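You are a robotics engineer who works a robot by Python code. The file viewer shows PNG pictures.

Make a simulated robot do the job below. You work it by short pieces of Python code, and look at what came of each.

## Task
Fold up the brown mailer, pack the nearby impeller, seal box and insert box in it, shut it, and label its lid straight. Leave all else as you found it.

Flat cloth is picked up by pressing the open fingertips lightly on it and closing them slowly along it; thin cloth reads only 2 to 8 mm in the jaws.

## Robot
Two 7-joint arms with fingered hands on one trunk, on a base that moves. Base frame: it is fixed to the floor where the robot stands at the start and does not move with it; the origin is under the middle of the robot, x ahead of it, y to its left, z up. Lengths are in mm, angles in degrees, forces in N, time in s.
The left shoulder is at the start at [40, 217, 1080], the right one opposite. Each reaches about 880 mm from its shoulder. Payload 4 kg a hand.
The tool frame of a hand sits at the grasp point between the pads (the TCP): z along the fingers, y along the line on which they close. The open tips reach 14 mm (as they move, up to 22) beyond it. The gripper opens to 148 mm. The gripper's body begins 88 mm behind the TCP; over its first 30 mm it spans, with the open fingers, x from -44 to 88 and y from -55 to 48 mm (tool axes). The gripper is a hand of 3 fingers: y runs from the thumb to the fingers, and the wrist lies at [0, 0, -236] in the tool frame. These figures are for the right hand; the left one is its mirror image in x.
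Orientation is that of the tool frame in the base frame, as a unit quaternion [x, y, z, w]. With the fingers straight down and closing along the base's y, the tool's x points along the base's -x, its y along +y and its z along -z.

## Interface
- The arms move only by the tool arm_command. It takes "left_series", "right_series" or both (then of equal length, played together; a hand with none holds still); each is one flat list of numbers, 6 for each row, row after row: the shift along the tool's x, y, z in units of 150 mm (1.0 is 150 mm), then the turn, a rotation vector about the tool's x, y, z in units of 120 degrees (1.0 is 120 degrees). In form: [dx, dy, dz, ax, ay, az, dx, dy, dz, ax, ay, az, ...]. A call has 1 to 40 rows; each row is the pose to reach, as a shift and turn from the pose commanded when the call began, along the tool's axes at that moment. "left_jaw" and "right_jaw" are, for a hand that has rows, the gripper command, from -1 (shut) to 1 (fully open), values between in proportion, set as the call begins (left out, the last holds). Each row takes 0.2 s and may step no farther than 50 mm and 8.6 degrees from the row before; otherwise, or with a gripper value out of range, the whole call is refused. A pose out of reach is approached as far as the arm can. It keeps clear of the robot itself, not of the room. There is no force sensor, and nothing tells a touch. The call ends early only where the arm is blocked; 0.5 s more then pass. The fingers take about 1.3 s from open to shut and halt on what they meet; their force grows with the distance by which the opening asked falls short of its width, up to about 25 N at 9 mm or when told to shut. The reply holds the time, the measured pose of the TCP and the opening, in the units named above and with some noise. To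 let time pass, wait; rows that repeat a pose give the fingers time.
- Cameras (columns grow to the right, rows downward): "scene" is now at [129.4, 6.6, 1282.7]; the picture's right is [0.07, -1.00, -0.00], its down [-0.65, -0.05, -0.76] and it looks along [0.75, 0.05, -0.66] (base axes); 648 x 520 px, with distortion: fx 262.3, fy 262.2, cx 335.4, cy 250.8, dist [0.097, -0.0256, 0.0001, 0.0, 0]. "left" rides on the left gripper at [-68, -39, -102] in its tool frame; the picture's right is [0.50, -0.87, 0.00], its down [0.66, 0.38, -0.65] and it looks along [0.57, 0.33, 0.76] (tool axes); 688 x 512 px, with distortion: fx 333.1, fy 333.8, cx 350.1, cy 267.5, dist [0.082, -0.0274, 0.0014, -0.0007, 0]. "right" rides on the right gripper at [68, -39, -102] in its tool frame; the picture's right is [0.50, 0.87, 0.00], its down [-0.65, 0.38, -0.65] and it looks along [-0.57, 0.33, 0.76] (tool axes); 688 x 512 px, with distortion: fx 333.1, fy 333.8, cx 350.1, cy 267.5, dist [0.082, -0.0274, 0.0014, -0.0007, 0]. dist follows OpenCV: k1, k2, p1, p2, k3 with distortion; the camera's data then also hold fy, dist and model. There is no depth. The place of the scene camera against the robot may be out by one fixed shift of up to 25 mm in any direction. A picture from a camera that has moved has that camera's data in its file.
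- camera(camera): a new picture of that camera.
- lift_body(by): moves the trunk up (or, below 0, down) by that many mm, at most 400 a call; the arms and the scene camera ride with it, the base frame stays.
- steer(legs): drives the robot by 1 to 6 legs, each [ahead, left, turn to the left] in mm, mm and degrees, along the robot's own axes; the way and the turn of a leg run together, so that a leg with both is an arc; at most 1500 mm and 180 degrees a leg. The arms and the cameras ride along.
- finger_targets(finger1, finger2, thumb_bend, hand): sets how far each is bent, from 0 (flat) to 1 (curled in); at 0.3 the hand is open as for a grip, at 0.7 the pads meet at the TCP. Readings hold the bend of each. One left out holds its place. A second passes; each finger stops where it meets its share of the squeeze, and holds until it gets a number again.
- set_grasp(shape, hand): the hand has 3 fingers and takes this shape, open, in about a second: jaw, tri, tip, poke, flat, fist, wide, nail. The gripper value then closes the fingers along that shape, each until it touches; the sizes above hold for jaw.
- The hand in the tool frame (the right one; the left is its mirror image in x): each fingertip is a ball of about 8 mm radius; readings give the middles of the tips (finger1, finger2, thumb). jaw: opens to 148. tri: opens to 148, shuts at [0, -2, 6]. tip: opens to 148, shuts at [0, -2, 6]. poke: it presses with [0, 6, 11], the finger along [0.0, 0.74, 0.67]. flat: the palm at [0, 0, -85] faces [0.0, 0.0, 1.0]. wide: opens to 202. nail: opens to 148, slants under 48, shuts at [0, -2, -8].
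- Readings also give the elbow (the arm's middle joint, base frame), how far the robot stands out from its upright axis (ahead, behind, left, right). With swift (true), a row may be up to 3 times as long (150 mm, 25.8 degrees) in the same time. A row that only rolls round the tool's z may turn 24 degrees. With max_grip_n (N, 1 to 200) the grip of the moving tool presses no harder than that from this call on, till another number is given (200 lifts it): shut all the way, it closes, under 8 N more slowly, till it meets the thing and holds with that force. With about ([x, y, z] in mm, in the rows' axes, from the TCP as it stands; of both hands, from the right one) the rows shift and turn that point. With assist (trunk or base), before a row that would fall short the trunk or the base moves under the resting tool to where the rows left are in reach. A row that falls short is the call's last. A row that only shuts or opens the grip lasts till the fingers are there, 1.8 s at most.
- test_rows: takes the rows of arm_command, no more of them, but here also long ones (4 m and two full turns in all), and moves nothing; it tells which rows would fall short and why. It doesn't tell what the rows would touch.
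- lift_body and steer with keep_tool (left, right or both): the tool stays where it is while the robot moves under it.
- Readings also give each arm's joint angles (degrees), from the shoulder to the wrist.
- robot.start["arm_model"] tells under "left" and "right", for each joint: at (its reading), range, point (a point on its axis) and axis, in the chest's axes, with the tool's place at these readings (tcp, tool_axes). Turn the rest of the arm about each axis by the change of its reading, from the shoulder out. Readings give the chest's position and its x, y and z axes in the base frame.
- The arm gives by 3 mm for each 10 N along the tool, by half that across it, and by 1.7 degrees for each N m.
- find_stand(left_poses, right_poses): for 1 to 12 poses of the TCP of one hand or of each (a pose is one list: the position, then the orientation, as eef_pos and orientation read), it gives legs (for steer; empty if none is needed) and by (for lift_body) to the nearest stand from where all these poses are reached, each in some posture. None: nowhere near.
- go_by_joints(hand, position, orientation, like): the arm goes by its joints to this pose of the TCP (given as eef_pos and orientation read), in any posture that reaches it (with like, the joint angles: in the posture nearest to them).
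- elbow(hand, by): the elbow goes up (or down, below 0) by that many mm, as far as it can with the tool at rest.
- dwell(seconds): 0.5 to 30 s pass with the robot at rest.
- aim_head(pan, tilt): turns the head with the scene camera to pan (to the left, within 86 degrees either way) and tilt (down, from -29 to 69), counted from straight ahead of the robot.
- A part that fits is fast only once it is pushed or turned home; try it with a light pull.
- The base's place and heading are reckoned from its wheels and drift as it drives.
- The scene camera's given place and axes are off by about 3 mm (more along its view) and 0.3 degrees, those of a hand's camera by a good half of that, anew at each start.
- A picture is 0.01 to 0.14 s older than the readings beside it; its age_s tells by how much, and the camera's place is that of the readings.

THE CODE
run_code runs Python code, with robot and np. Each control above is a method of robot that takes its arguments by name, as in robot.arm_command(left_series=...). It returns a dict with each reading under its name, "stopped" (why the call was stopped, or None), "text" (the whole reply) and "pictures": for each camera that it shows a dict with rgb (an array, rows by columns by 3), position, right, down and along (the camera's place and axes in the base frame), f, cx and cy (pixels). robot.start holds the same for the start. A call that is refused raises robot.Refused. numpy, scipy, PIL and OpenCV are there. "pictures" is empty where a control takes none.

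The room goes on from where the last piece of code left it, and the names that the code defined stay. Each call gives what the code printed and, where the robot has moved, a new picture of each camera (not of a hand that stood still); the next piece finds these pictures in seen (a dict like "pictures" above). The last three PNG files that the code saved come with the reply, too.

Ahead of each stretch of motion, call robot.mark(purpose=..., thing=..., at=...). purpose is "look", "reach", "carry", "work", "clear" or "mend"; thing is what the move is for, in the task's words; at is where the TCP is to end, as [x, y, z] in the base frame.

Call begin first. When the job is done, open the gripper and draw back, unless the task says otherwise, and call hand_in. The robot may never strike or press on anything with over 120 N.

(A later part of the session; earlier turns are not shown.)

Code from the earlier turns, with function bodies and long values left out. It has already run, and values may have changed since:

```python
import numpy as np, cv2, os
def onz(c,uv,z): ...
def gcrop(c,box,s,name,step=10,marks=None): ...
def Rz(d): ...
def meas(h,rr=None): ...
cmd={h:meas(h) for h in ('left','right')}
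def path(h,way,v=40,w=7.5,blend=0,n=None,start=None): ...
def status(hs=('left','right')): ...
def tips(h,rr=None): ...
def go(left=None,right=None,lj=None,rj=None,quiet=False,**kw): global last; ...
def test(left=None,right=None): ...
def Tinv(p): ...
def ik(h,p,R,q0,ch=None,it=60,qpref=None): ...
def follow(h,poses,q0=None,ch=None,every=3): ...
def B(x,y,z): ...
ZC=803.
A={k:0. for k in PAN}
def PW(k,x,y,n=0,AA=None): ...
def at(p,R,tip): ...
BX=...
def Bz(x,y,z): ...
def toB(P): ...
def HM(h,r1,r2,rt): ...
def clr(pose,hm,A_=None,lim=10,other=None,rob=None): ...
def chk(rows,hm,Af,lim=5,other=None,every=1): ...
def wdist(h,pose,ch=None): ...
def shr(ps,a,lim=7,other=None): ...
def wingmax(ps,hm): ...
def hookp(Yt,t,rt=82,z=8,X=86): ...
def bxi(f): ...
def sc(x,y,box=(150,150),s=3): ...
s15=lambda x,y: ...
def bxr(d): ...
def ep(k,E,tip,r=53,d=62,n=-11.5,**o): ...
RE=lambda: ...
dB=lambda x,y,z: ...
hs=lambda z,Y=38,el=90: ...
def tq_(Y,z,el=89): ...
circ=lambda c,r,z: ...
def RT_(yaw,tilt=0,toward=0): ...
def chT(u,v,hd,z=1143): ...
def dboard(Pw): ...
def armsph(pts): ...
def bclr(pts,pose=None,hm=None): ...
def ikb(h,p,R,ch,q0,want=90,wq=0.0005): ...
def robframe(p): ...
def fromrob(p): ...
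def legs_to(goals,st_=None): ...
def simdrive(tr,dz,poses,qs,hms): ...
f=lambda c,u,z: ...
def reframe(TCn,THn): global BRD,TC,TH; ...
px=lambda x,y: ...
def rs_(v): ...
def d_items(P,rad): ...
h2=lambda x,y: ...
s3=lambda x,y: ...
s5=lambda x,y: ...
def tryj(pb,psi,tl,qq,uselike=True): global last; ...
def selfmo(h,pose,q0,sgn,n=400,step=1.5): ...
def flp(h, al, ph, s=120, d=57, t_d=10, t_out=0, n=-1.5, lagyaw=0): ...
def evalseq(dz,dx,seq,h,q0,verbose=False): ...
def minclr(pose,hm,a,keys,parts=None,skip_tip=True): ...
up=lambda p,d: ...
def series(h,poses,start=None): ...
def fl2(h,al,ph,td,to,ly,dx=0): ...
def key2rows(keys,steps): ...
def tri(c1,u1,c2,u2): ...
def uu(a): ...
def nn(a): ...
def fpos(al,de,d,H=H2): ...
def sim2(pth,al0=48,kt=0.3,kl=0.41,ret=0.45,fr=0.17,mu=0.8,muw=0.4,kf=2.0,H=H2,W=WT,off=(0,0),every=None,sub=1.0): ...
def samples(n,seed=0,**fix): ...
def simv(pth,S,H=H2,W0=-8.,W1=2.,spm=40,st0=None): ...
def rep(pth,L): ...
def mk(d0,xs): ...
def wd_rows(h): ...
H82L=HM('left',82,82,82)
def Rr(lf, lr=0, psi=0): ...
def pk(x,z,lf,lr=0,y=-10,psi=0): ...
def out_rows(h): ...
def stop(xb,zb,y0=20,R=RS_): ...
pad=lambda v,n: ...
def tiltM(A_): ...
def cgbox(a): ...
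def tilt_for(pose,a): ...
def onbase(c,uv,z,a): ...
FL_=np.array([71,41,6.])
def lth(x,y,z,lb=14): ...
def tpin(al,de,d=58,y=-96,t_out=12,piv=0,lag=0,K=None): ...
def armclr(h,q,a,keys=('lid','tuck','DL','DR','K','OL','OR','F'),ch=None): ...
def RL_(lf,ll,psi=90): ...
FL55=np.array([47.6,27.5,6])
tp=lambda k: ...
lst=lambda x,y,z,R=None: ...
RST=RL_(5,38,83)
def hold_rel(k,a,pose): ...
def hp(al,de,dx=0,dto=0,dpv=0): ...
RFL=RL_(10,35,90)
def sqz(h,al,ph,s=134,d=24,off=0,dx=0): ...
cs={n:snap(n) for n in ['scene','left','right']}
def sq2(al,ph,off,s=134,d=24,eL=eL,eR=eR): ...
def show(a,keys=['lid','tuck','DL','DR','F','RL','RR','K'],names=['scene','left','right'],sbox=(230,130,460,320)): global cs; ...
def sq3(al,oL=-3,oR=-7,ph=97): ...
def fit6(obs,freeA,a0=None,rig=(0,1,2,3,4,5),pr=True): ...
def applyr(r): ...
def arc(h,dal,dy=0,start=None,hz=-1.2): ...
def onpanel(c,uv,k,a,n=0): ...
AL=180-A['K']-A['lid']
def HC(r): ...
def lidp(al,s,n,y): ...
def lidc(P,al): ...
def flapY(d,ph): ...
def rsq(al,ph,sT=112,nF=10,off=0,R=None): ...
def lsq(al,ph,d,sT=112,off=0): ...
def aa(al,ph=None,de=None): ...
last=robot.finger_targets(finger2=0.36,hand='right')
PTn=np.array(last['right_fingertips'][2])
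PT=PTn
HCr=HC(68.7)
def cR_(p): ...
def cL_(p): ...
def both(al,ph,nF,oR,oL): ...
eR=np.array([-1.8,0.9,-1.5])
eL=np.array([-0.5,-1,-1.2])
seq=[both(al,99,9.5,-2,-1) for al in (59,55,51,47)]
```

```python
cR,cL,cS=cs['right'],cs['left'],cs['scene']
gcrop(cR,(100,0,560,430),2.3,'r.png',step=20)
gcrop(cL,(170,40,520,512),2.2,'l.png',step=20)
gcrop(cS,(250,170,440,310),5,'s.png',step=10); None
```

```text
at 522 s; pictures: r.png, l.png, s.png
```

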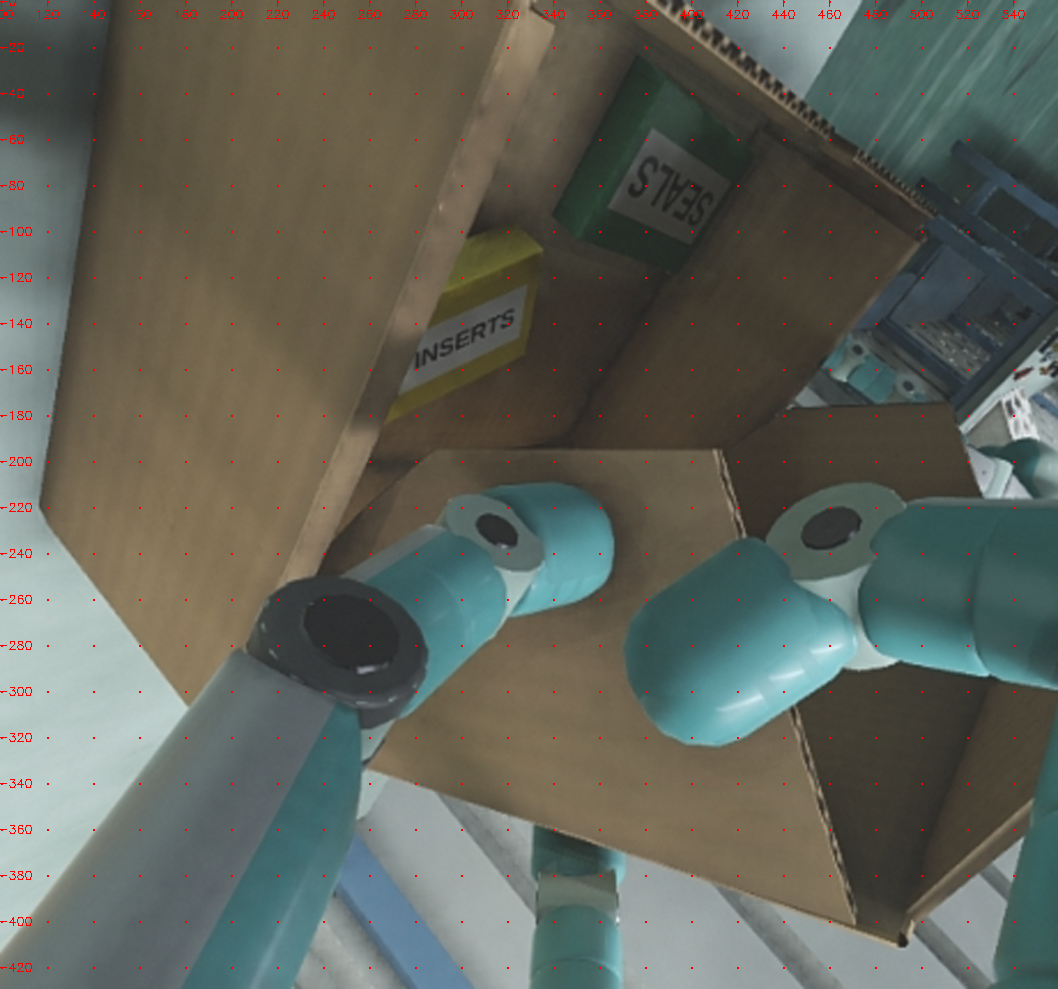

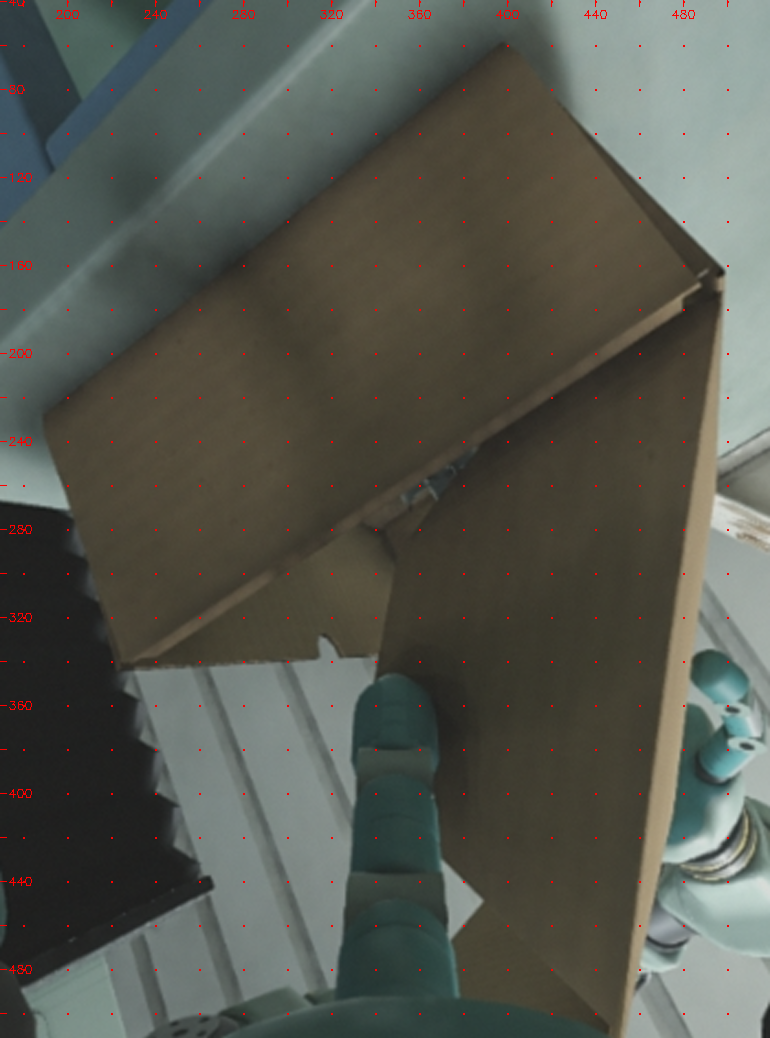

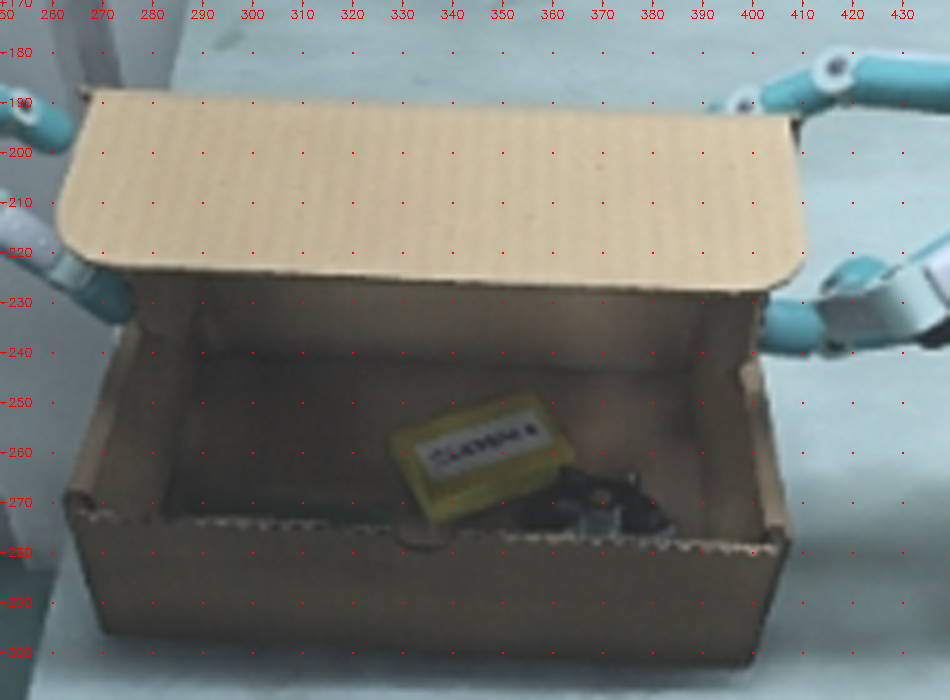

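```python
A.update(lid=42,DL=101,DR=97,tuck=56)
obs=[(cL,(188,229),'OL',0,128.18,-1.5),(cL,(399,58),'OL',171.5,128.18,-1.5),(cL,(224,341),'OL',-1,211,-1.5),(cL,(491,161),'OL',172.5,211,-1.5),
(cL,(497,174),'lid',256,118.32,-1.5),(cL,(349,295),'DL',330,193.256,0),(cL,(316,328),'F',-73.1,0,0),
(cR,(117,220),'OR',171.5,-128.18,-1.5),(cR,(290,195),'DR',330,-193.256,0),(cR,(411,195),'DR',388,-193.256,0),(cR,(511,174),'DL',388,193.256,0),(cR,(493,410),'lid',421,-118.32,-1.5),(cR,(340,12),'RR',2,-218.4,-1.5),(cR,(506,95),'F',-83,124.7,0)]
r,a=fit6(obs,['lid','DL','DR','F'])
r2,a2=fit6(obs,['lid','DL','DR','F'],rig=(0,1,2,5))
applyr(r2); A.update(a2); AL=180-A['K']-A['lid']; print(BX,Tinv(BX['o']))
HZ=np.array([174.4,84.4+r2[2]]); print('F',lidc(tips('right')[1],AL),'Tb',lidc(tips('right')[2],AL),'L',lidc(tips('left')[1],AL))
# tuck from scene
ob2=[(cS,(266,187.5),'lid',421,118.32,-1.5),(cS,(409.5,193.5),'lid',421,-118.32,-1.5),(cS,(335,225.3),'tuck',500,0,0),(cS,(263,268),'OL',-1,211,0),(cS,(407.5,275.5),'OR',-1,-211,0),(cS,(270,296),'OL',0,128.18,0),(cS,(400,303),'OR',0,-128.18,0),(cS,(334,279),'F',-73.1,0,0)]
fit6(ob2,['lid','tuck'],rig=(0,1,2))
for uv,z in (((340,94),3),((350,104),3),((376,24),None)):
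    for zz in (2,40,50,60): print(uv,zz,np.round(toB(onz(cR,uv,ZC+zz)),1))
```

```text
shift/rot [-3.8  2.  -1.3  0.2  0.4 -0.2] {'lid': np.float64(42.2), 'DL': np.float64(103.4), 'DR': np.float64(91.8), 'F': np.float64(85.4)} al 49.8 res [1.4 1.6 3.  1.5 1.3 1.  1.9 1.2 1.4 1.2 2.9 0.6 2.2 1.6]
shift/rot [-3.4  1.9 -1.2  0.   0.  -0.1] {'lid': np.float64(42.1), 'DL': np.float64(104.0), 'DR': np.float64(91.2), 'F': np.float64(85.7)} al 49.9 res [1.7 1.7 3.1 1.7 0.8 1.2 2.1 2.  1.1 1.1 3.1 0.5 2.2 1.7]
{'o': array([451.3, 391.7,   0. ]), 'a': np.float64(-9.367377731175155)} [  34.8 -146.8    0. ]
F [ 91.4   5.2 -97.5] Tb [ 107.4  -58.2 -119.7] L [106.4 -59.5 117.7]
shift/rot [-5.   0.4  5.2  0.   0.   0. ] {'lid': np.float64(43.6), 'tuck': np.float64(52.8)} al 48.4 res [3.8 2.6 1.3 3.8 0.3 2.7 2.9 2. ]
(340, 94) 2 [59.1 16.1  2. ]
(340, 94) 40 [ 44. -40.  40.]
(340, 94) 50 [ 40.1 -54.7  50. ]
(340, 94) 60 [ 36.1 -69.5  60. ]
(350, 104) 2 [64.9 35.7  2. ]
(350, 104) 40 [ 48.5 -24.8  40. ]
(350, 104) 50 [ 44.2 -40.8  50. ]
(350, 104) 60 [ 39.9 -56.7  60. ]
(376, 24) 2 [ 8.2 18.   2. ]
(376, 24) 40 [  4.7 -38.5  40. ]
(376, 24) 50 [  3.8 -53.4  50. ]
(376, 24) 60 [  2.9 -68.3  60. ]
at 522 s; pictures: none, as the robot has not moved
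```

```python
F2=np.array([-60.5,36.3,5.7]); NF=5.5; LLd=164.5
def crad(al,sF,el,YF,lam=20,psi=0,nF=None):
    R0_=Rr(0,lam,psi); e=(R0_@(F2-PT))@Rz(BX['a']); lf=el-np.degrees(np.arctan2(e[2],e[0]))
    return at(lidp(al,sF,NF if nF is None else nF,YF),Rr(lf,lam,psi),F2)
def tuckat(P,al,rad=9.5):
    s,n,y=lidc(P,al); v=np.array([s-LLd,-n]); L_=np.linalg.norm(v); return np.degrees(np.arctan2(v[1],v[0])+np.arcsin(rad/L_)),np.sqrt(L_**2-rad**2)
def tuckt(al,de,L_=77): return HZ+LLd*uu(al)+L_*uu(al-de)
for al,sF,el in ((36,150,-3),(36,150,3),(36,145,10),(36,140,18),(36,135,25),(30,135,31),(25,135,36),(20,135,41)):
    p=crad(al,sF,el,35); Tb=p[0]+p[1]@PT; de,d=tuckat(Tb,al); de2,_=tuckat(Tb+Rz(BX['a'])@np.r_[4*nn(al)[0],0,4*nn(al)[1]],al)
    print(al,sF,el,'Tb',np.round(toB(Tb)),'de %.0f (%.0f) d %.0f'%(de,de2,d),'tip',np.round(tuckt(al,de)),clr(p,HCr,aa(al,90,max(de,55)),lim=8),'wd %.0f'%wdist('right',p))
H55=HM('left',55,55,55)
for lf,ll,psi in ((5,38,83),(15,30,83),(15,30,78),(22,30,78),(10,35,80)):
    for y in (5,30):
        p=at(Bz(HZ[0]+10,y,76),RL_(lf,ll,psi),FL55); q,e,a_,pts=ik('left',p[0],p[1],last['left_joint angles'])
        print((lf,ll,psi,y),'wd %.0f'%wdist('left',p),np.round(q),'e %.0f'%e,clr(p,H55,aa(36,90,55),lim=10,other=(crad(36,150,-3,35),HCr)),'|',armclr('left',q,aa(36,90,55)))
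```

```text
36 150 -3 Tb [ -5.   1. 179.] de 49 (45) d 46 tip [-34. 163.] thumb12-tuck 1, f212-lid -8 wd 480
36 150 3 Tb [ -5.   1. 173.] de 57 (54) d 46 tip [-31. 153.] thumb12-tuck -3, f212-lid -8, f211-tuck 8 wd 459
36 145 10 Tb [ -0.   1. 162.] de 71 (69) d 44 tip [-22. 136.] thumb12-tuck -3, f212-lid -8 wd 436
36 140 18 Tb [  6.   1. 151.] de 87 (87) d 45 tip [ -7. 120.] thumb12-tuck -3, f212-lid -8 wd 410
36 135 25 Tb [ 13.   1. 141.] de 101 (102) d 47 tip [  9. 110.] thumb12-tuck -3, f212-lid -8 wd 388
30 135 31 Tb [  7.   1. 124.] de 101 (102) d 47 tip [ 7. 93.] thumb12-tuck -3, f212-lid -8 wd 357
25 135 36 Tb [  5.   1. 109.] de 101 (102) d 47 tip [ 7. 78.] thumb12-tuck -3, f212-lid -8 wd 334
20 135 41 Tb [ 3.  1. 94.] de 101 (102) d 47 tip [ 8. 63.] thumb12-tuck -3, f212-lid -8 wd 314
(5, 38, 83, 5) wd 604 [ 82.  18. -75.  53. -98.  87.  -7.] e 0 f14-K 8, f210-K -5, f210-lid -5 | lid 93
(5, 38, 83, 30) wd 604 [ 82.  21. -75.  53. -97.  88. -10.] e 0 f210-K -5, f210-lid -5 | lid 108
(15, 30, 83, 5) wd 570 [  84.   22.  -76.   68. -109.   80.    6.] e 0 f13-K 6, f14-KL 9, f13-lid 8, f210-K -7, f210-lid -7 | lid 85
(15, 30, 83, 30) wd 569 [  84.   25.  -76.   68. -108.   81.    3.] e 0 f210-K -7, f210-lid -7 | lid 94
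(15, 30, 78, 5) wd 573 [  84.   21.  -77.   66. -108.   80.    0.] e 0 f210-K -7, f210-lid -7 | lid 85
(15, 30, 78, 30) wd 572 [  84.   24.  -76.   67. -107.   81.   -2.] e 0 f210-K -7, f210-lid -7 | lid 97
(22, 30, 78, 5) wd 550 [  83.   24.  -76.   75. -113.   74.    6.] e 0 f210-K -8, f29-lid -9 | lid 72
(22, 30, 78, 30) wd 549 [  83.   27.  -75.   75. -112.   75.    4.] e 0 f210-K -8, f29-lid -9 | lid 82
(10, 35, 80, 5) wd 590 [  83.   20.  -75.   59. -102.   83.   -5.] e 0 f210-K -6, f210-lid -6 | lid 90
(10, 35, 80, 30) wd 590 [  83.   22.  -75.   59. -101.   84.   -7.] e 0 f210-K -6, f210-lid -6 | lid 104
at 522 s; pictures: none, as the robot has not moved
```

```python
eR=np.array([-2.5,0.4,-1.1]); eL=np.array([-1,-0.8,-1.8])
def both2(al,ph=98,oR=-1.5,oL=-1.5):
    p,d=rsq(al,ph,nF=NF,off=oR,sT=109); return lsq(al,ph,d,off=oL,sT=109),p
s0=both2(AL); print('start mismatch',cL_(s0[0])[0]-cmd['left'][0],cR_(s0[1])[0]-cmd['right'][0])
seq=[both2(al) for al in (46.5,42.5,39,36)]
LA=[s[0] for s in seq]; RA=[s[1] for s in seq]
F0=lidc(RA[-1][0]+RA[-1][1]@F2,36); e0=(RA[-1][1]@(F2-PT))@Rz(BX['a']); el0=np.degrees(np.arctan2(e0[2],e0[0])); print(F0,el0)
K_=key2rows([(F0[0],el0,F0[2],50),(90,17,-101,38),(148,-7,-102,20)],[3,5])
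RB_=[crad(36,k[0],k[1],k[2],lam=k[3]) for k in K_]
pl=LA[-1]; b0=toB(pl[0]+pl[1]@FL_)
LB=[(pl[0]+dB(0,y,z),pl[1]) for y,z in ((4,0),(11,1))]
LB+=path('left',[at(Bz(b0[0]+12,b0[1]+30,b0[2]+10),RFL,FL_),at(Bz(196,152,135),RST,FL_)],v=30,blend=10,n=6,start=LB[-1])
print(len(RB_),len(LB))
for i,p in enumerate(RA+RB_):
    al=[46.5,42.5,39,36][min(i,3)]; a=aa(al,98 if i<4 else 90,55); q=(LA+LB)[min(i,len(LA+LB)-1)]
    print(i,np.round(toB(p[0]+p[1]@PT)),clr(p,HCr,a,lim=6),'| L',clr(q,H82L,a,lim=6))
follow('right',RA+RB_,every=4); follow('left',LA+LB,every=4)
t=test(left=[cL_(p) for p in LA+LB],right=[cR_(p) for p in RA+RB_])
```

```text
start mismatch [-0.8  1.9  1.6] [-1.1  1.8  0.6]
[ 76.7   5.5 -96.7] 24.924808369325696
8 8
0 [  58. -119.  123.] thumb12-DR -3, f212-lid -8 | L f212-DL -2
1 [  56. -119.  116.] thumb12-DR -3, f212-lid -8 | L f212-DL -2
2 [  56. -119.  110.] thumb12-DR -3, f212-lid -8 | L f212-DL -2
3 [  55. -120.  105.] thumb12-DR -3, f212-lid -8 | L f212-DL -2
4 [  51. -123.  110.] thumb12-DR -7, f212-lid -8 | L f212-DL -6
5 [  47. -126.  116.] thumb12-DR -4, f212-lid -8 | L f212-DL 1
6 [  43. -129.  122.] thumb12-DR -1, f212-lid -8 | L 
7 [  33. -131.  134.] thumb12-DR 1, f212-lid -8 | L 
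8 [  23. -132.  146.] f212-lid -8 | L 
9 [  14. -133.  158.] f212-lid -8 | L 
10 [   5. -135.  170.] f212-lid -8 | L 
11 [  -3. -136.  182.] f212-lid -8 | L 
0 [487.8 260.3 929.6] q [ 109.   53. -115.  105.  -52.   52.  105.] e 0 0 elb [ 235.  -78. 1132.] wr [ 458.   82. 1081.]
4 [480.8 257.6 917.6] q [ 111.   52. -117.  106.  -54.   53.  108.] e 0 0 elb [ 238.  -73. 1140.] wr [ 457.   90. 1081.]
8 [453.  254.1 954.2] q [ 124.   44. -123.  104.  -58.   71.  115.] e 0 0 elb [ 251.  -39. 1205.] wr [ 468.  129. 1154.]
11 [427.2 255.7 990.7] q [ 129.   36. -125.   98.  -58.   89.  112.] e 0 0 elb [ 264.    0. 1246.] wr [ 485.  165. 1200.]
0 [582.8 553.6 897.6] q [  81.   50.  -71.   95. -100.   86.   13.] e 0 0 elb [ 373.  882. 1031.] wr [ 569.  692. 1088.]
4 [581.2 558.6 879.6] q [  78.   51.  -71.   95. -100.   84.   12.] e 0 0 elb [ 368.  887. 1022.] wr [ 568.  697. 1070.]
8 [651.2 572.7 896.8] q [ 84.  43. -73.  72. -97.  92.  -7.] e 0 0 elb [ 400.  845. 1040.] wr [ 643.  715. 1085.]
11 [727.2 559.3 906.9] q [ 91.  22. -80.  26. -95. 106. -38.] e 0 0 elb [ 448.  723. 1072.] wr [ 726.  705. 1092.]
every row is in reach
left fingertips at the last pose, as now bent (base frame): [[705.0, 618.0, 853.0], [669.0, 511.0, 938.0], [806.0, 541.0, 916.0]]
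right fingertips at the last pose, as now bent (base frame): [[422.0, 254.0, 1028.0], [492.0, 282.0, 978.0], [426.0, 259.0, 984.0]]
at 522 s; pictures: scene
```

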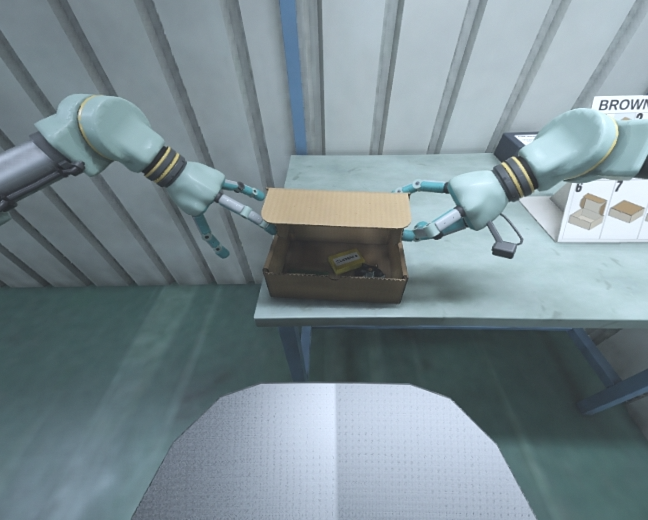

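```python
LB=[(pl[0]+dB(0,y,z),pl[1]) for y,z in ((3.5,0),(8,0.5),(17,3))]
LB+=path('left',[at(Bz(b0[0]+18,b0[1]+32,b0[2]+12),RFL,FL_),at(Bz(190,150,132),RL_(17,36,83),FL_)],v=34,blend=10,n=5,start=LB[-1])
print(len(LB)); chk(LB[2:],H82L,aa(36,90,55),lim=6)
robot.mark(purpose='work',thing='mailer lid',at=[float(x) for x in RB_[-1][0]])
go(left=[cL_(p) for p in LA+LB],right=[cR_(p) for p in RA+RB_])
print(last['right_fingertips'])
print('Tb',np.round(toB(tips('right')[2]),1),tuckat(tips('right')[2],36),'F',np.round(lidc(tips('right')[1],36),1))
A.update(aa(36,90,55)); show(A)
```

```text
8
left pos [728.5 554.1 917.3] err [-1.1 -1.9 -1.8] rot err 0.3 w 148.0 q [ 87.   33.1 -73.1  52.3 -96.8  90.5 -25. ] elb [ 426.4  788.5 1058.3]
    tips [[721.1, 612.7, 861.0], [663.2, 507.2, 935.2], [802.9, 530.3, 942.2]] bend [0.3, 0.3, 0.3]
right pos [426.7 255.5 989.7] err [-3.   0.2 -2.1] rot err 0.3 w 28.3 q [ 129.4   36.9 -125.    99.6  -58.3   87.7  113.3] elb [ 259.1   -8.3 1247. ]
    tips [[421.3, 253.4, 1027.1], [492.3, 280.5, 976.5], [425.4, 258.2, 984.5]] bend [0.78, 0.36, 0.91]
clock 525.5 stopped None chest [28.8, 440.3, 1065.8]
[[16.9, 8.9, -32.7], [-61.6, 35.8, 5.4], [-0.1, 0.4, 6.0]]
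Tb [  -3.8 -135.9  181.5] (np.float64(46.11408676785335), np.float64(44.12249108692779)) F [ 146.8    5.  -103. ]
at 526 s; pictures: scene, right, left, scene.png, left.png, right.png
```

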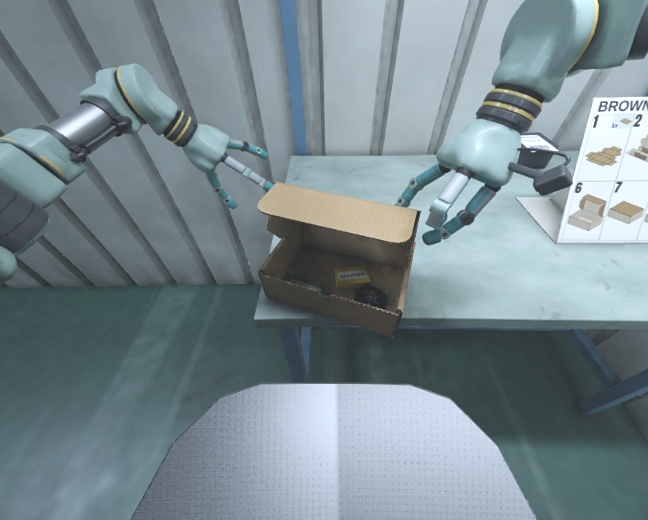

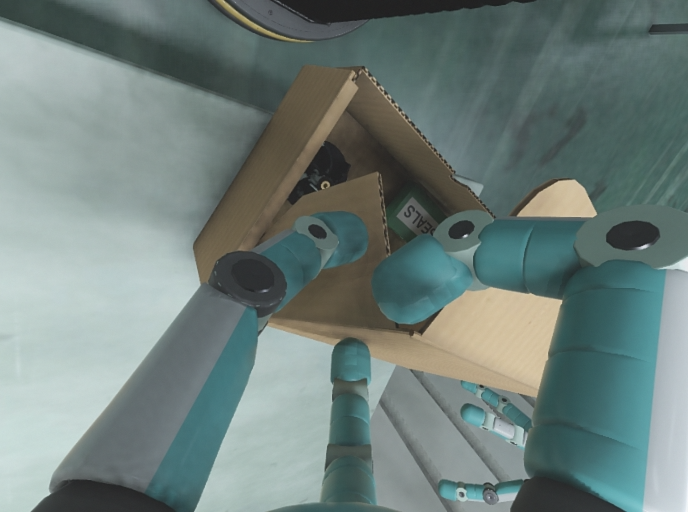

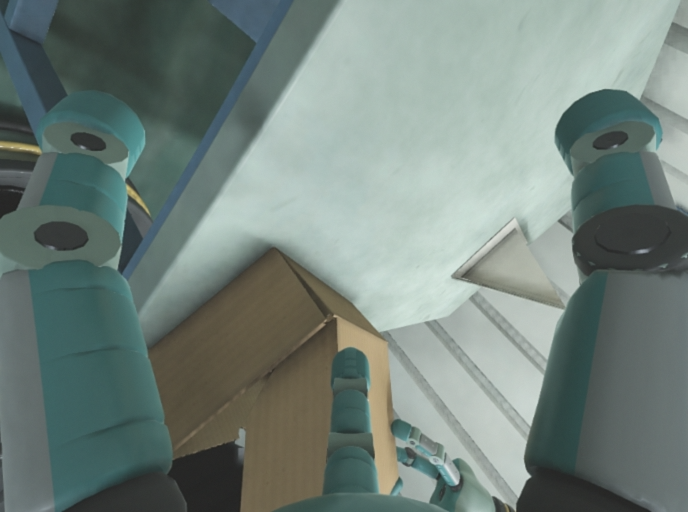

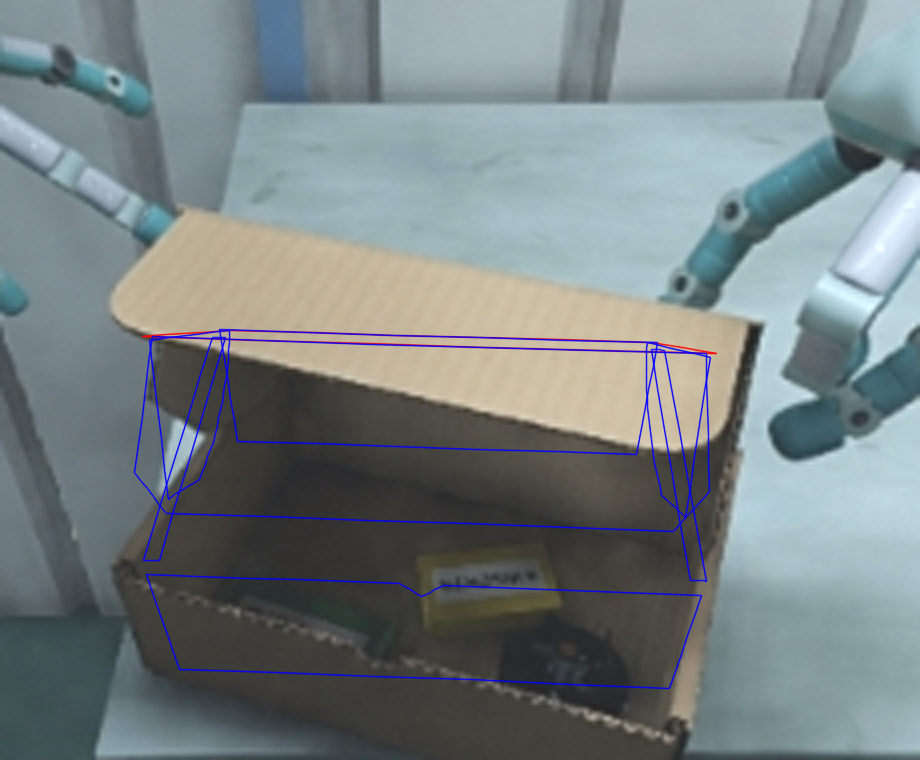

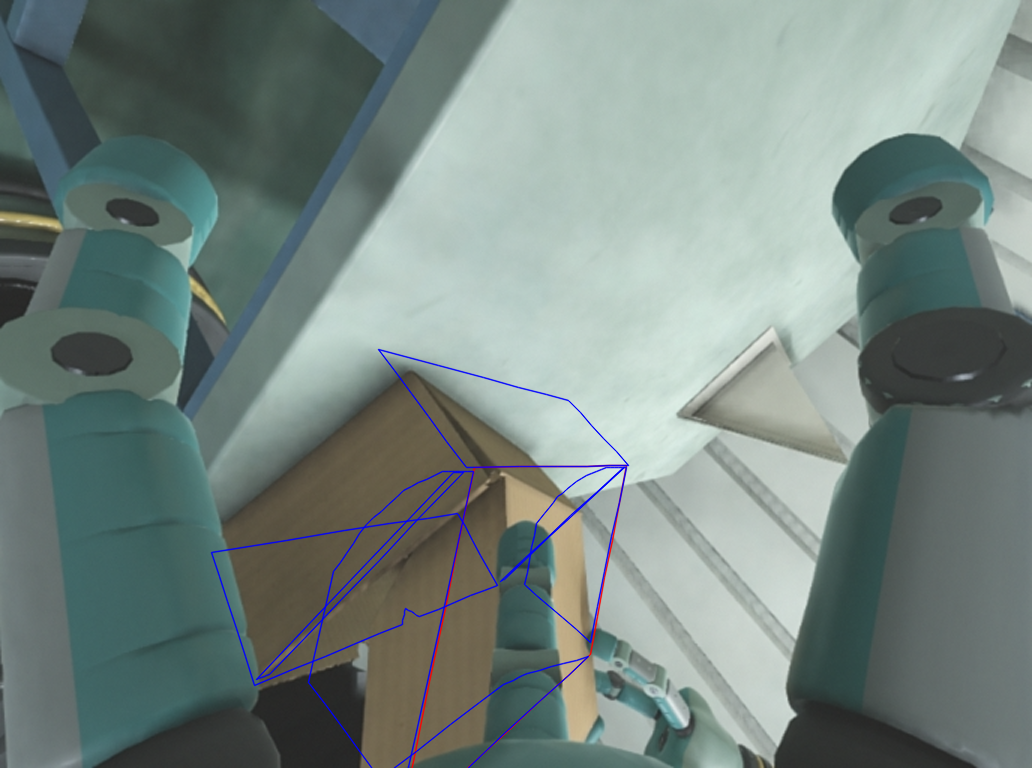

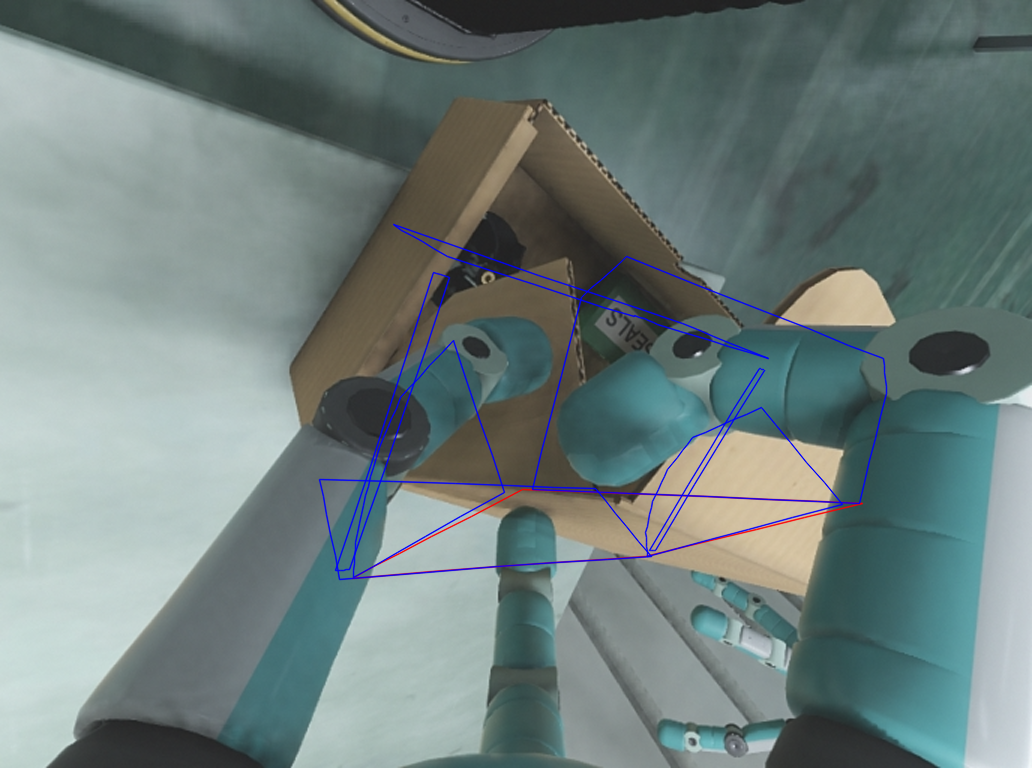

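```python
cR,cL,cS=cs['right'],cs['left'],cs['scene']
gcrop(cR,(170,40,620,420),2.3,'r.png',step=20)
gcrop(cL,(130,220,470,512),3,'l.png',step=20)
gcrop(cS,(245,160,455,345),5,'s.png',step=10); None
```

```text
at 526 s; pictures: r.png, l.png, s.png
```

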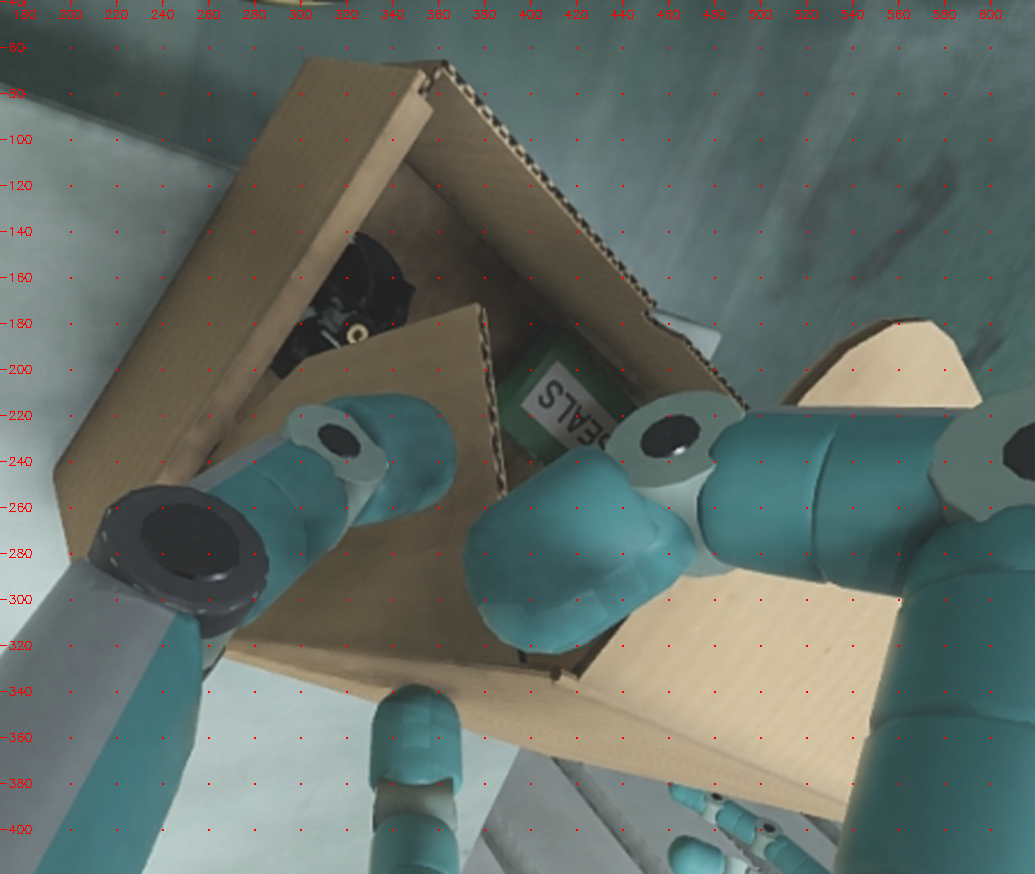

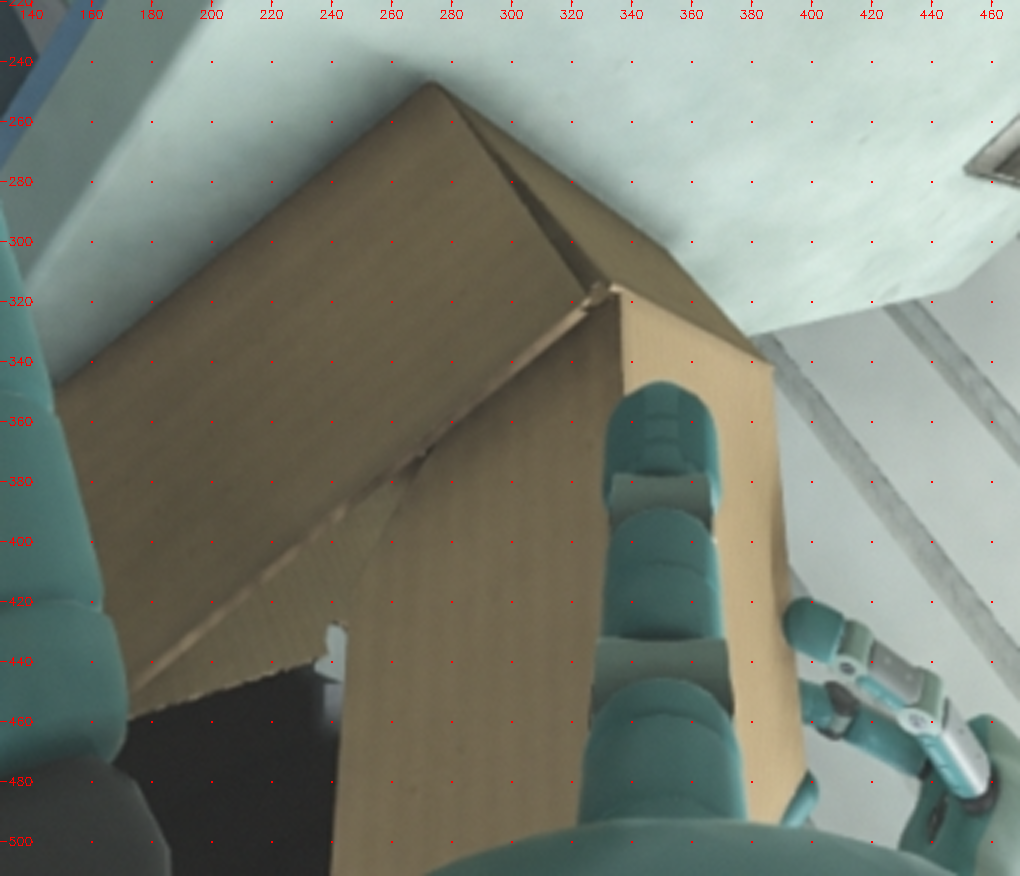

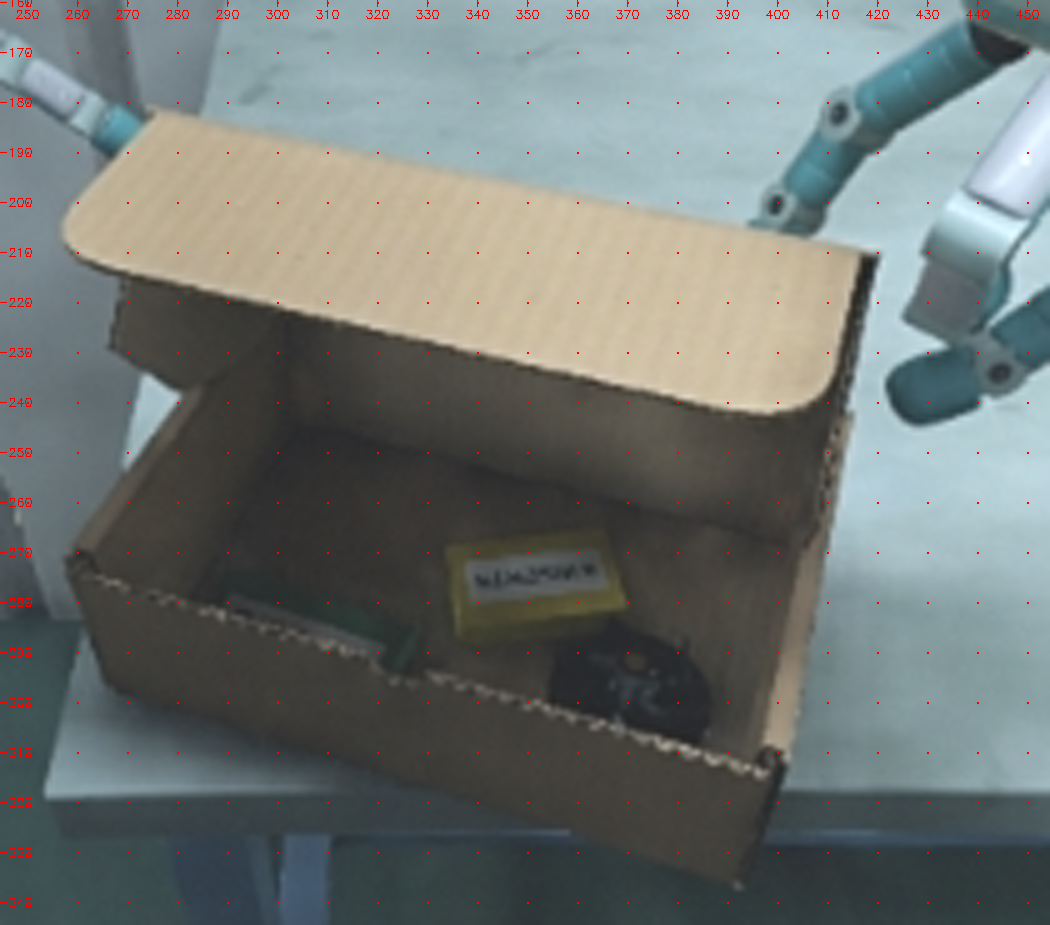

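```python
BX0=dict(o=BX['o'].copy(),a=BX['a'])
A.update(lid=42,DL=89,DR=89,tuck=55)
obs=[(cL,(273,246.5),'OL',171.5,128.18,-1.5),(cL,(326,315),'OL',172.5,211,-1.5),(cL,(336,317),'lid',256,118.32,-1.5),(cL,(387,341),'lid',256,-118.32,-1.5),(cL,(352,303),'K',171.5,-124.7,-1.5),(cL,(241,427),'F',-73.1,0,0),
(cR,(304,65),'OR',0,-128.18,-1.5),(cR,(193,245),'OR',171.5,-128.18,-1.5),(cR,(352,70),'OR',-1,-211,-1.5),(cR,(357,87),'RR',2,-218.4,-1.5),(cR,(362,67),'F',-83,-124.7,0),(cR,(379,172),'DR',388,-193.256,0),(cR,(302,195),'DR',330,-193.256,0),(cR,(411,333),'lid',421,-118.32,-1.5),(cR,(450,177),'F',-73.1,0,0)]
r,a=fit6(obs,['lid','DR','F','K'])
r2,a2=fit6(obs,['lid','DR','F','K'],rig=(0,1,2,5))
applyr(r2); A.update(a2); AL=180-A['K']-A['lid']; print(BX,Tinv(BX['o']))
for x,y in ((0,128),(0,-128),(172,-128),(172,128),(70,0)): print((x,y),Tinv(B(x,y,800)))
HZ=toB(PW('lid',256,0,0,A))[[0,2]]+[0,r2[2]]; print(HZ,'F',lidc(tips('right')[1],AL),'Tb',lidc(tips('right')[2],AL),np.round(toB(tips('right')[2])),'L',np.round([toB(t) for t in tips('left')]))
ob2=[(cS,(274.5,181.5),'lid',421,118.32,-1.5),(cS,(420,210),'lid',421,-118.32,-1.5),(cS,(330,227),'tuck',500,0,0),(cS,(258,271),'OL',-1,211,0),(cS,(402,312),'OR',-1,-211,0),(cS,(266,297),'OL',0,128.18,0),(cS,(393,337),'OR',0,-128.18,0),(cS,(325,296),'F',-73.1,0,0),(cS,(266.5,229),'DL',388,193.256,0)]
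fit6(ob2,['lid','tuck','DL']); show(A,sbox=(230,150,460,345))
```

```text
shift/rot [-38.9  -9.2  -1.1   0.2   0.2 -15.5] {'lid': np.float64(37.5), 'DR': np.float64(87.2), 'F': np.float64(86.4), 'K': np.float64(86.7)} al 55.8 res [1.4 0.9 0.7 2.  5.  1.7 1.2 0.9 0.8 2.7 0.5 1.7 2.5 1.1 2.2]
shift/rot [-38.9  -9.3  -1.3   0.    0.  -15.5] {'lid': np.float64(37.6), 'DR': np.float64(86.9), 'F': np.float64(86.5), 'K': np.float64(86.5)} al 55.9 res [1.5 1.1 0.9 2.4 4.9 1.7 1.3 0.7 1.  2.9 0.5 1.7 2.4 1.  2. ]
{'o': array([418.3, 411. ,   0. ]), 'a': np.float64(-24.89565693535056)} [  -0.  -130.8    0. ]
(0, 128) [ 42.   -9.9 800. ]
(0, -128) [ -42.  -251.7  800. ]
(172, -128) [ 120.5 -308.2  800. ]
(172, 128) [204.5 -66.3 800. ]
(70, 0) [  66.1 -153.8  800. ]
[176.7  83.1] F [105.5   5.5 -87.2] Tb [ 140.8  -32.5 -135.6] [  71. -136.  181.] L [[190. 310.  58.]
 [182. 190. 132.]
 [299. 270. 139.]]
shift/rot [-4.9  1.8 -0.6  1.5  1.3  0.5] {'lid': np.float64(38.3), 'tuck': np.float64(56.9), 'DL': np.float64(86.1)} al 55.2 res [1.8 2.9 2.8 1.2 1.  2.2 1.5 1.6 0.8]
at 526 s; pictures: scene.png, left.png, right.png
```

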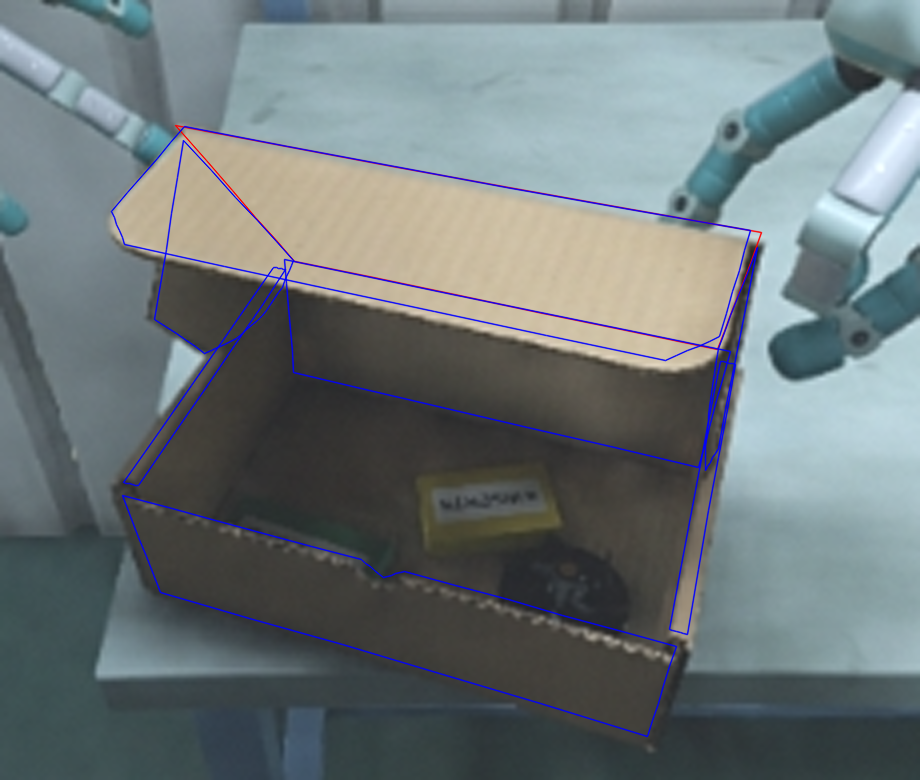

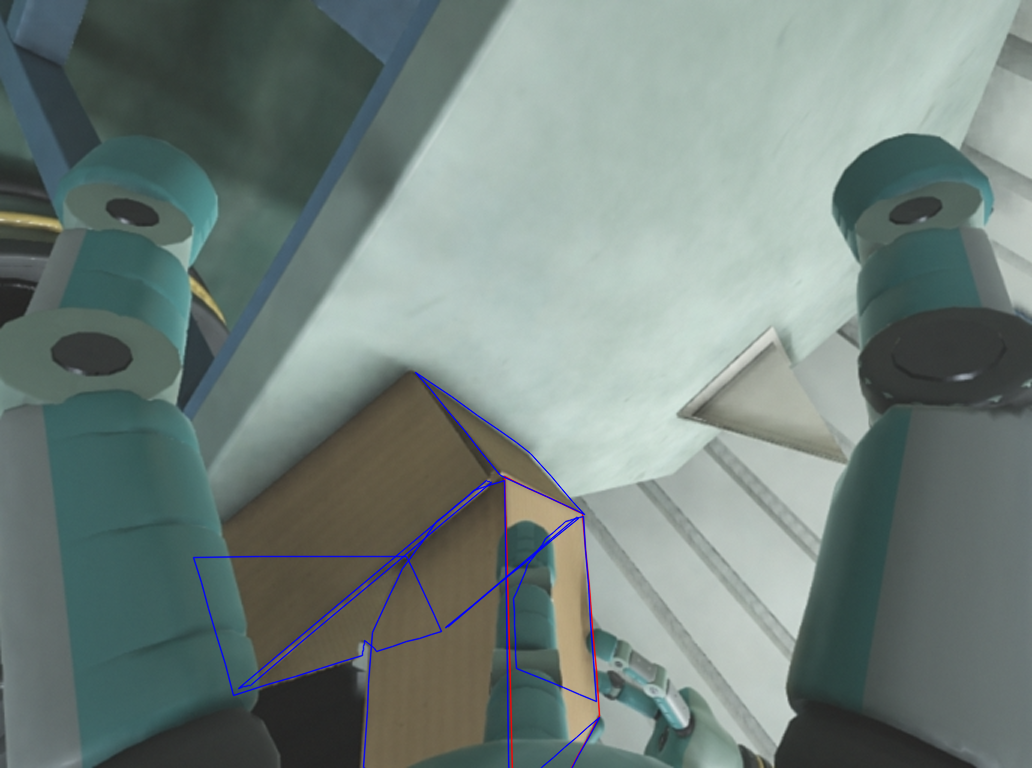

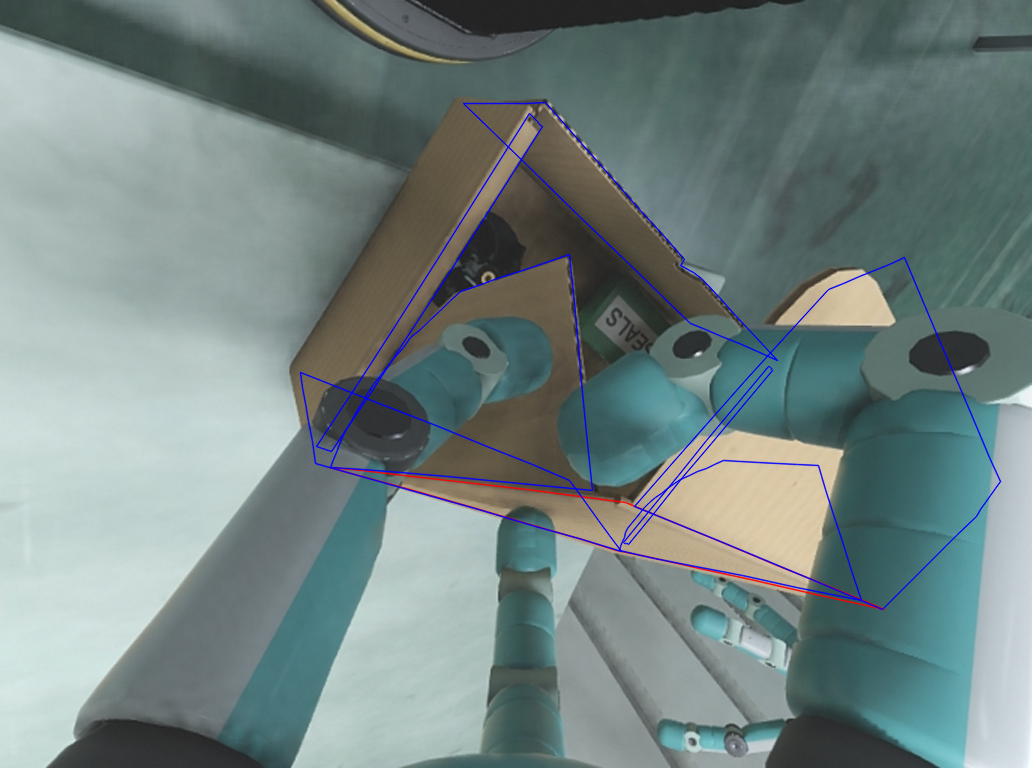

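```python
AL=55.6; A['lid']=180-A['K']-AL; A['tuck']=56; A['DL']=A['DR']=88
rC=46; HCL=HM('left',rC,rC,rC); FM=np.array([0,rC/2,6.]); TH_=np.array([0,-rC,6.])
def fing(al,de,d=45,rad=9.0): return HZ+LLd*uu(al)+d*uu(al-de)+rad*nn(al-de)
def lcr(al,de,lf,d=45,y=0,dx=0,off=0):
    p=fing(al,de,d,9.0+off); return at(Bz(p[0]+dx,y,p[1]),RL_(lf,0,90),FM)
P1=lcr(AL,56,5,off=14)
Ls=path('left',[(Bz(190,235,190),RL_(14,26,92)),(Bz(110,130,275),RL_(8,10,91)),(P1[0]+dB(3,25,12),RL_(5,2,90)),P1],v=45,blend=40)
print(len(Ls)); rp=meas('right')
for i,p in enumerate(Ls): print(i,np.round(toB(p[0])),clr(p,H82L if i<2 else HCL,A,lim=25,other=(rp,HCr)))
q=follow('left',Ls,every=2); print(armclr('left',q,A))
for al,de,lf,dx in ((52,70,5,0),(45,75,9,0),(38,78,14,0),(38,78,14,60),(36,102,19.5,60),(28,102,26,60),(21,102,32.5,60)):
    p=lcr(al,de,lf,dx=dx); p0=lcr(al,de,lf); q,e,a_,pts=ik('left',p[0],p[1],q)
    print(al,de,np.round(q),'e %.0f'%e,'elb',np.round(pts[3]),'wd %.0f'%wdist('left',p),'thumb',np.round(lidc(p0[0]+p0[1]@TH_,al)),clr(p0,HCL,aa(al,88,de),lim=6))
t=test(left=Ls)
```

```text
9
0 [206. 249. 153.] 
1 [188. 231. 187.] 
2 [168. 206. 213.] 
3 [147. 178. 236.] 
4 [125. 149. 259.] 
5 [104. 115. 271.] 
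6 [ 87.  77. 268.] f112-tuck 23
7 [ 71.  38. 262.] f112-tuck 20, f212-tuck 24
8 [ 61.  -0. 249.] thumb12-lid 25, f112-tuck 9, f212-tuck 9
0 [709.7 550.2 955.7] q [ 94.  30. -78.  50. -99. 100. -28.] e 0 0 elb [ 434.  772. 1093.] wr [ 692.  682. 1151.]
2 [ 657.4  527.3 1016.4] q [ 103.   30.  -83.   61. -103.  109.  -19.] e 0 0 elb [ 427.  769. 1146.] wr [ 652.  626. 1230.]
4 [ 594.6  494.  1061.6] q [ 112.   28.  -86.   74. -107.  115.   -5.] e 0 0 elb [ 416.  759. 1192.] wr [ 584.  557. 1288.]
6 [ 529.4  444.4 1071.2] q [ 115.   22.  -86.   85. -109.  119.    8.] e 0 0 elb [ 414.  724. 1219.] wr [ 516.  478. 1304.]
8 [ 473.6  385.4 1052.5] q [ 116.   13.  -85.   90. -110.  121.   21.] e 0 0 elb [ 418.  664. 1227.] wr [ 455.  394. 1287.]
tuck 178
52 70 [ 112.   14.  -85.   97. -112.  118.   27.] e 0 elb [ 428.  672. 1204.] wd 477 thumb [151.  19.  -0.] f112-tuck -5, f212-tuck -5
45 75 [ 109.   16.  -83.  106. -115.  115.   35.] e 0 elb [ 433.  686. 1188.] wd 441 thumb [144.  15.   0.] thumb12-lid 3, f112-tuck -5, f212-tuck -5
38 78 [ 107.   18.  -83.  115. -120.  112.   43.] e 0 elb [ 436.  697. 1174.] wd 404 thumb [140.  12.  -0.] thumb12-lid 0, f112-tuck -4, f212-tuck -4
38 78 [ 107.   15.  -86.  101. -121.  109.   34.] e 0 elb [ 439.  675. 1172.] wd 460 thumb [140.  12.  -0.] thumb12-lid 0, f112-tuck -4, f212-tuck -4
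36 102 [ 104.   16.  -87.  106. -127.  106.   39.] e 0 elb [ 443.  682. 1157.] wd 441 thumb [125.  11.  -0.] thumb12-lid -1, f112-tuck -4, f212-tuck -4
28 102 [ 102.   18.  -88.  115. -135.  103.   48.] e 0 elb [ 445.  694. 1142.] wd 402 thumb [123.  10.  -0.] thumb12-lid -2, f112-tuck -4, f212-tuck -4
21 102 [ 100.   19.  -91.  123. -145.  102.   56.] e 0 elb [ 447.  700. 1129.] wd 369 thumb [123.  10.   0.] thumb12-lid -3, f112-tuck -4, f212-tuck -4
every row is in reach
left fingertips at the last pose, as now bent (base frame): [[465.0, 466.0, 1041.0], [406.0, 337.0, 1041.0], [547.0, 351.0, 1052.0]]
at 526 s; pictures: scene
```

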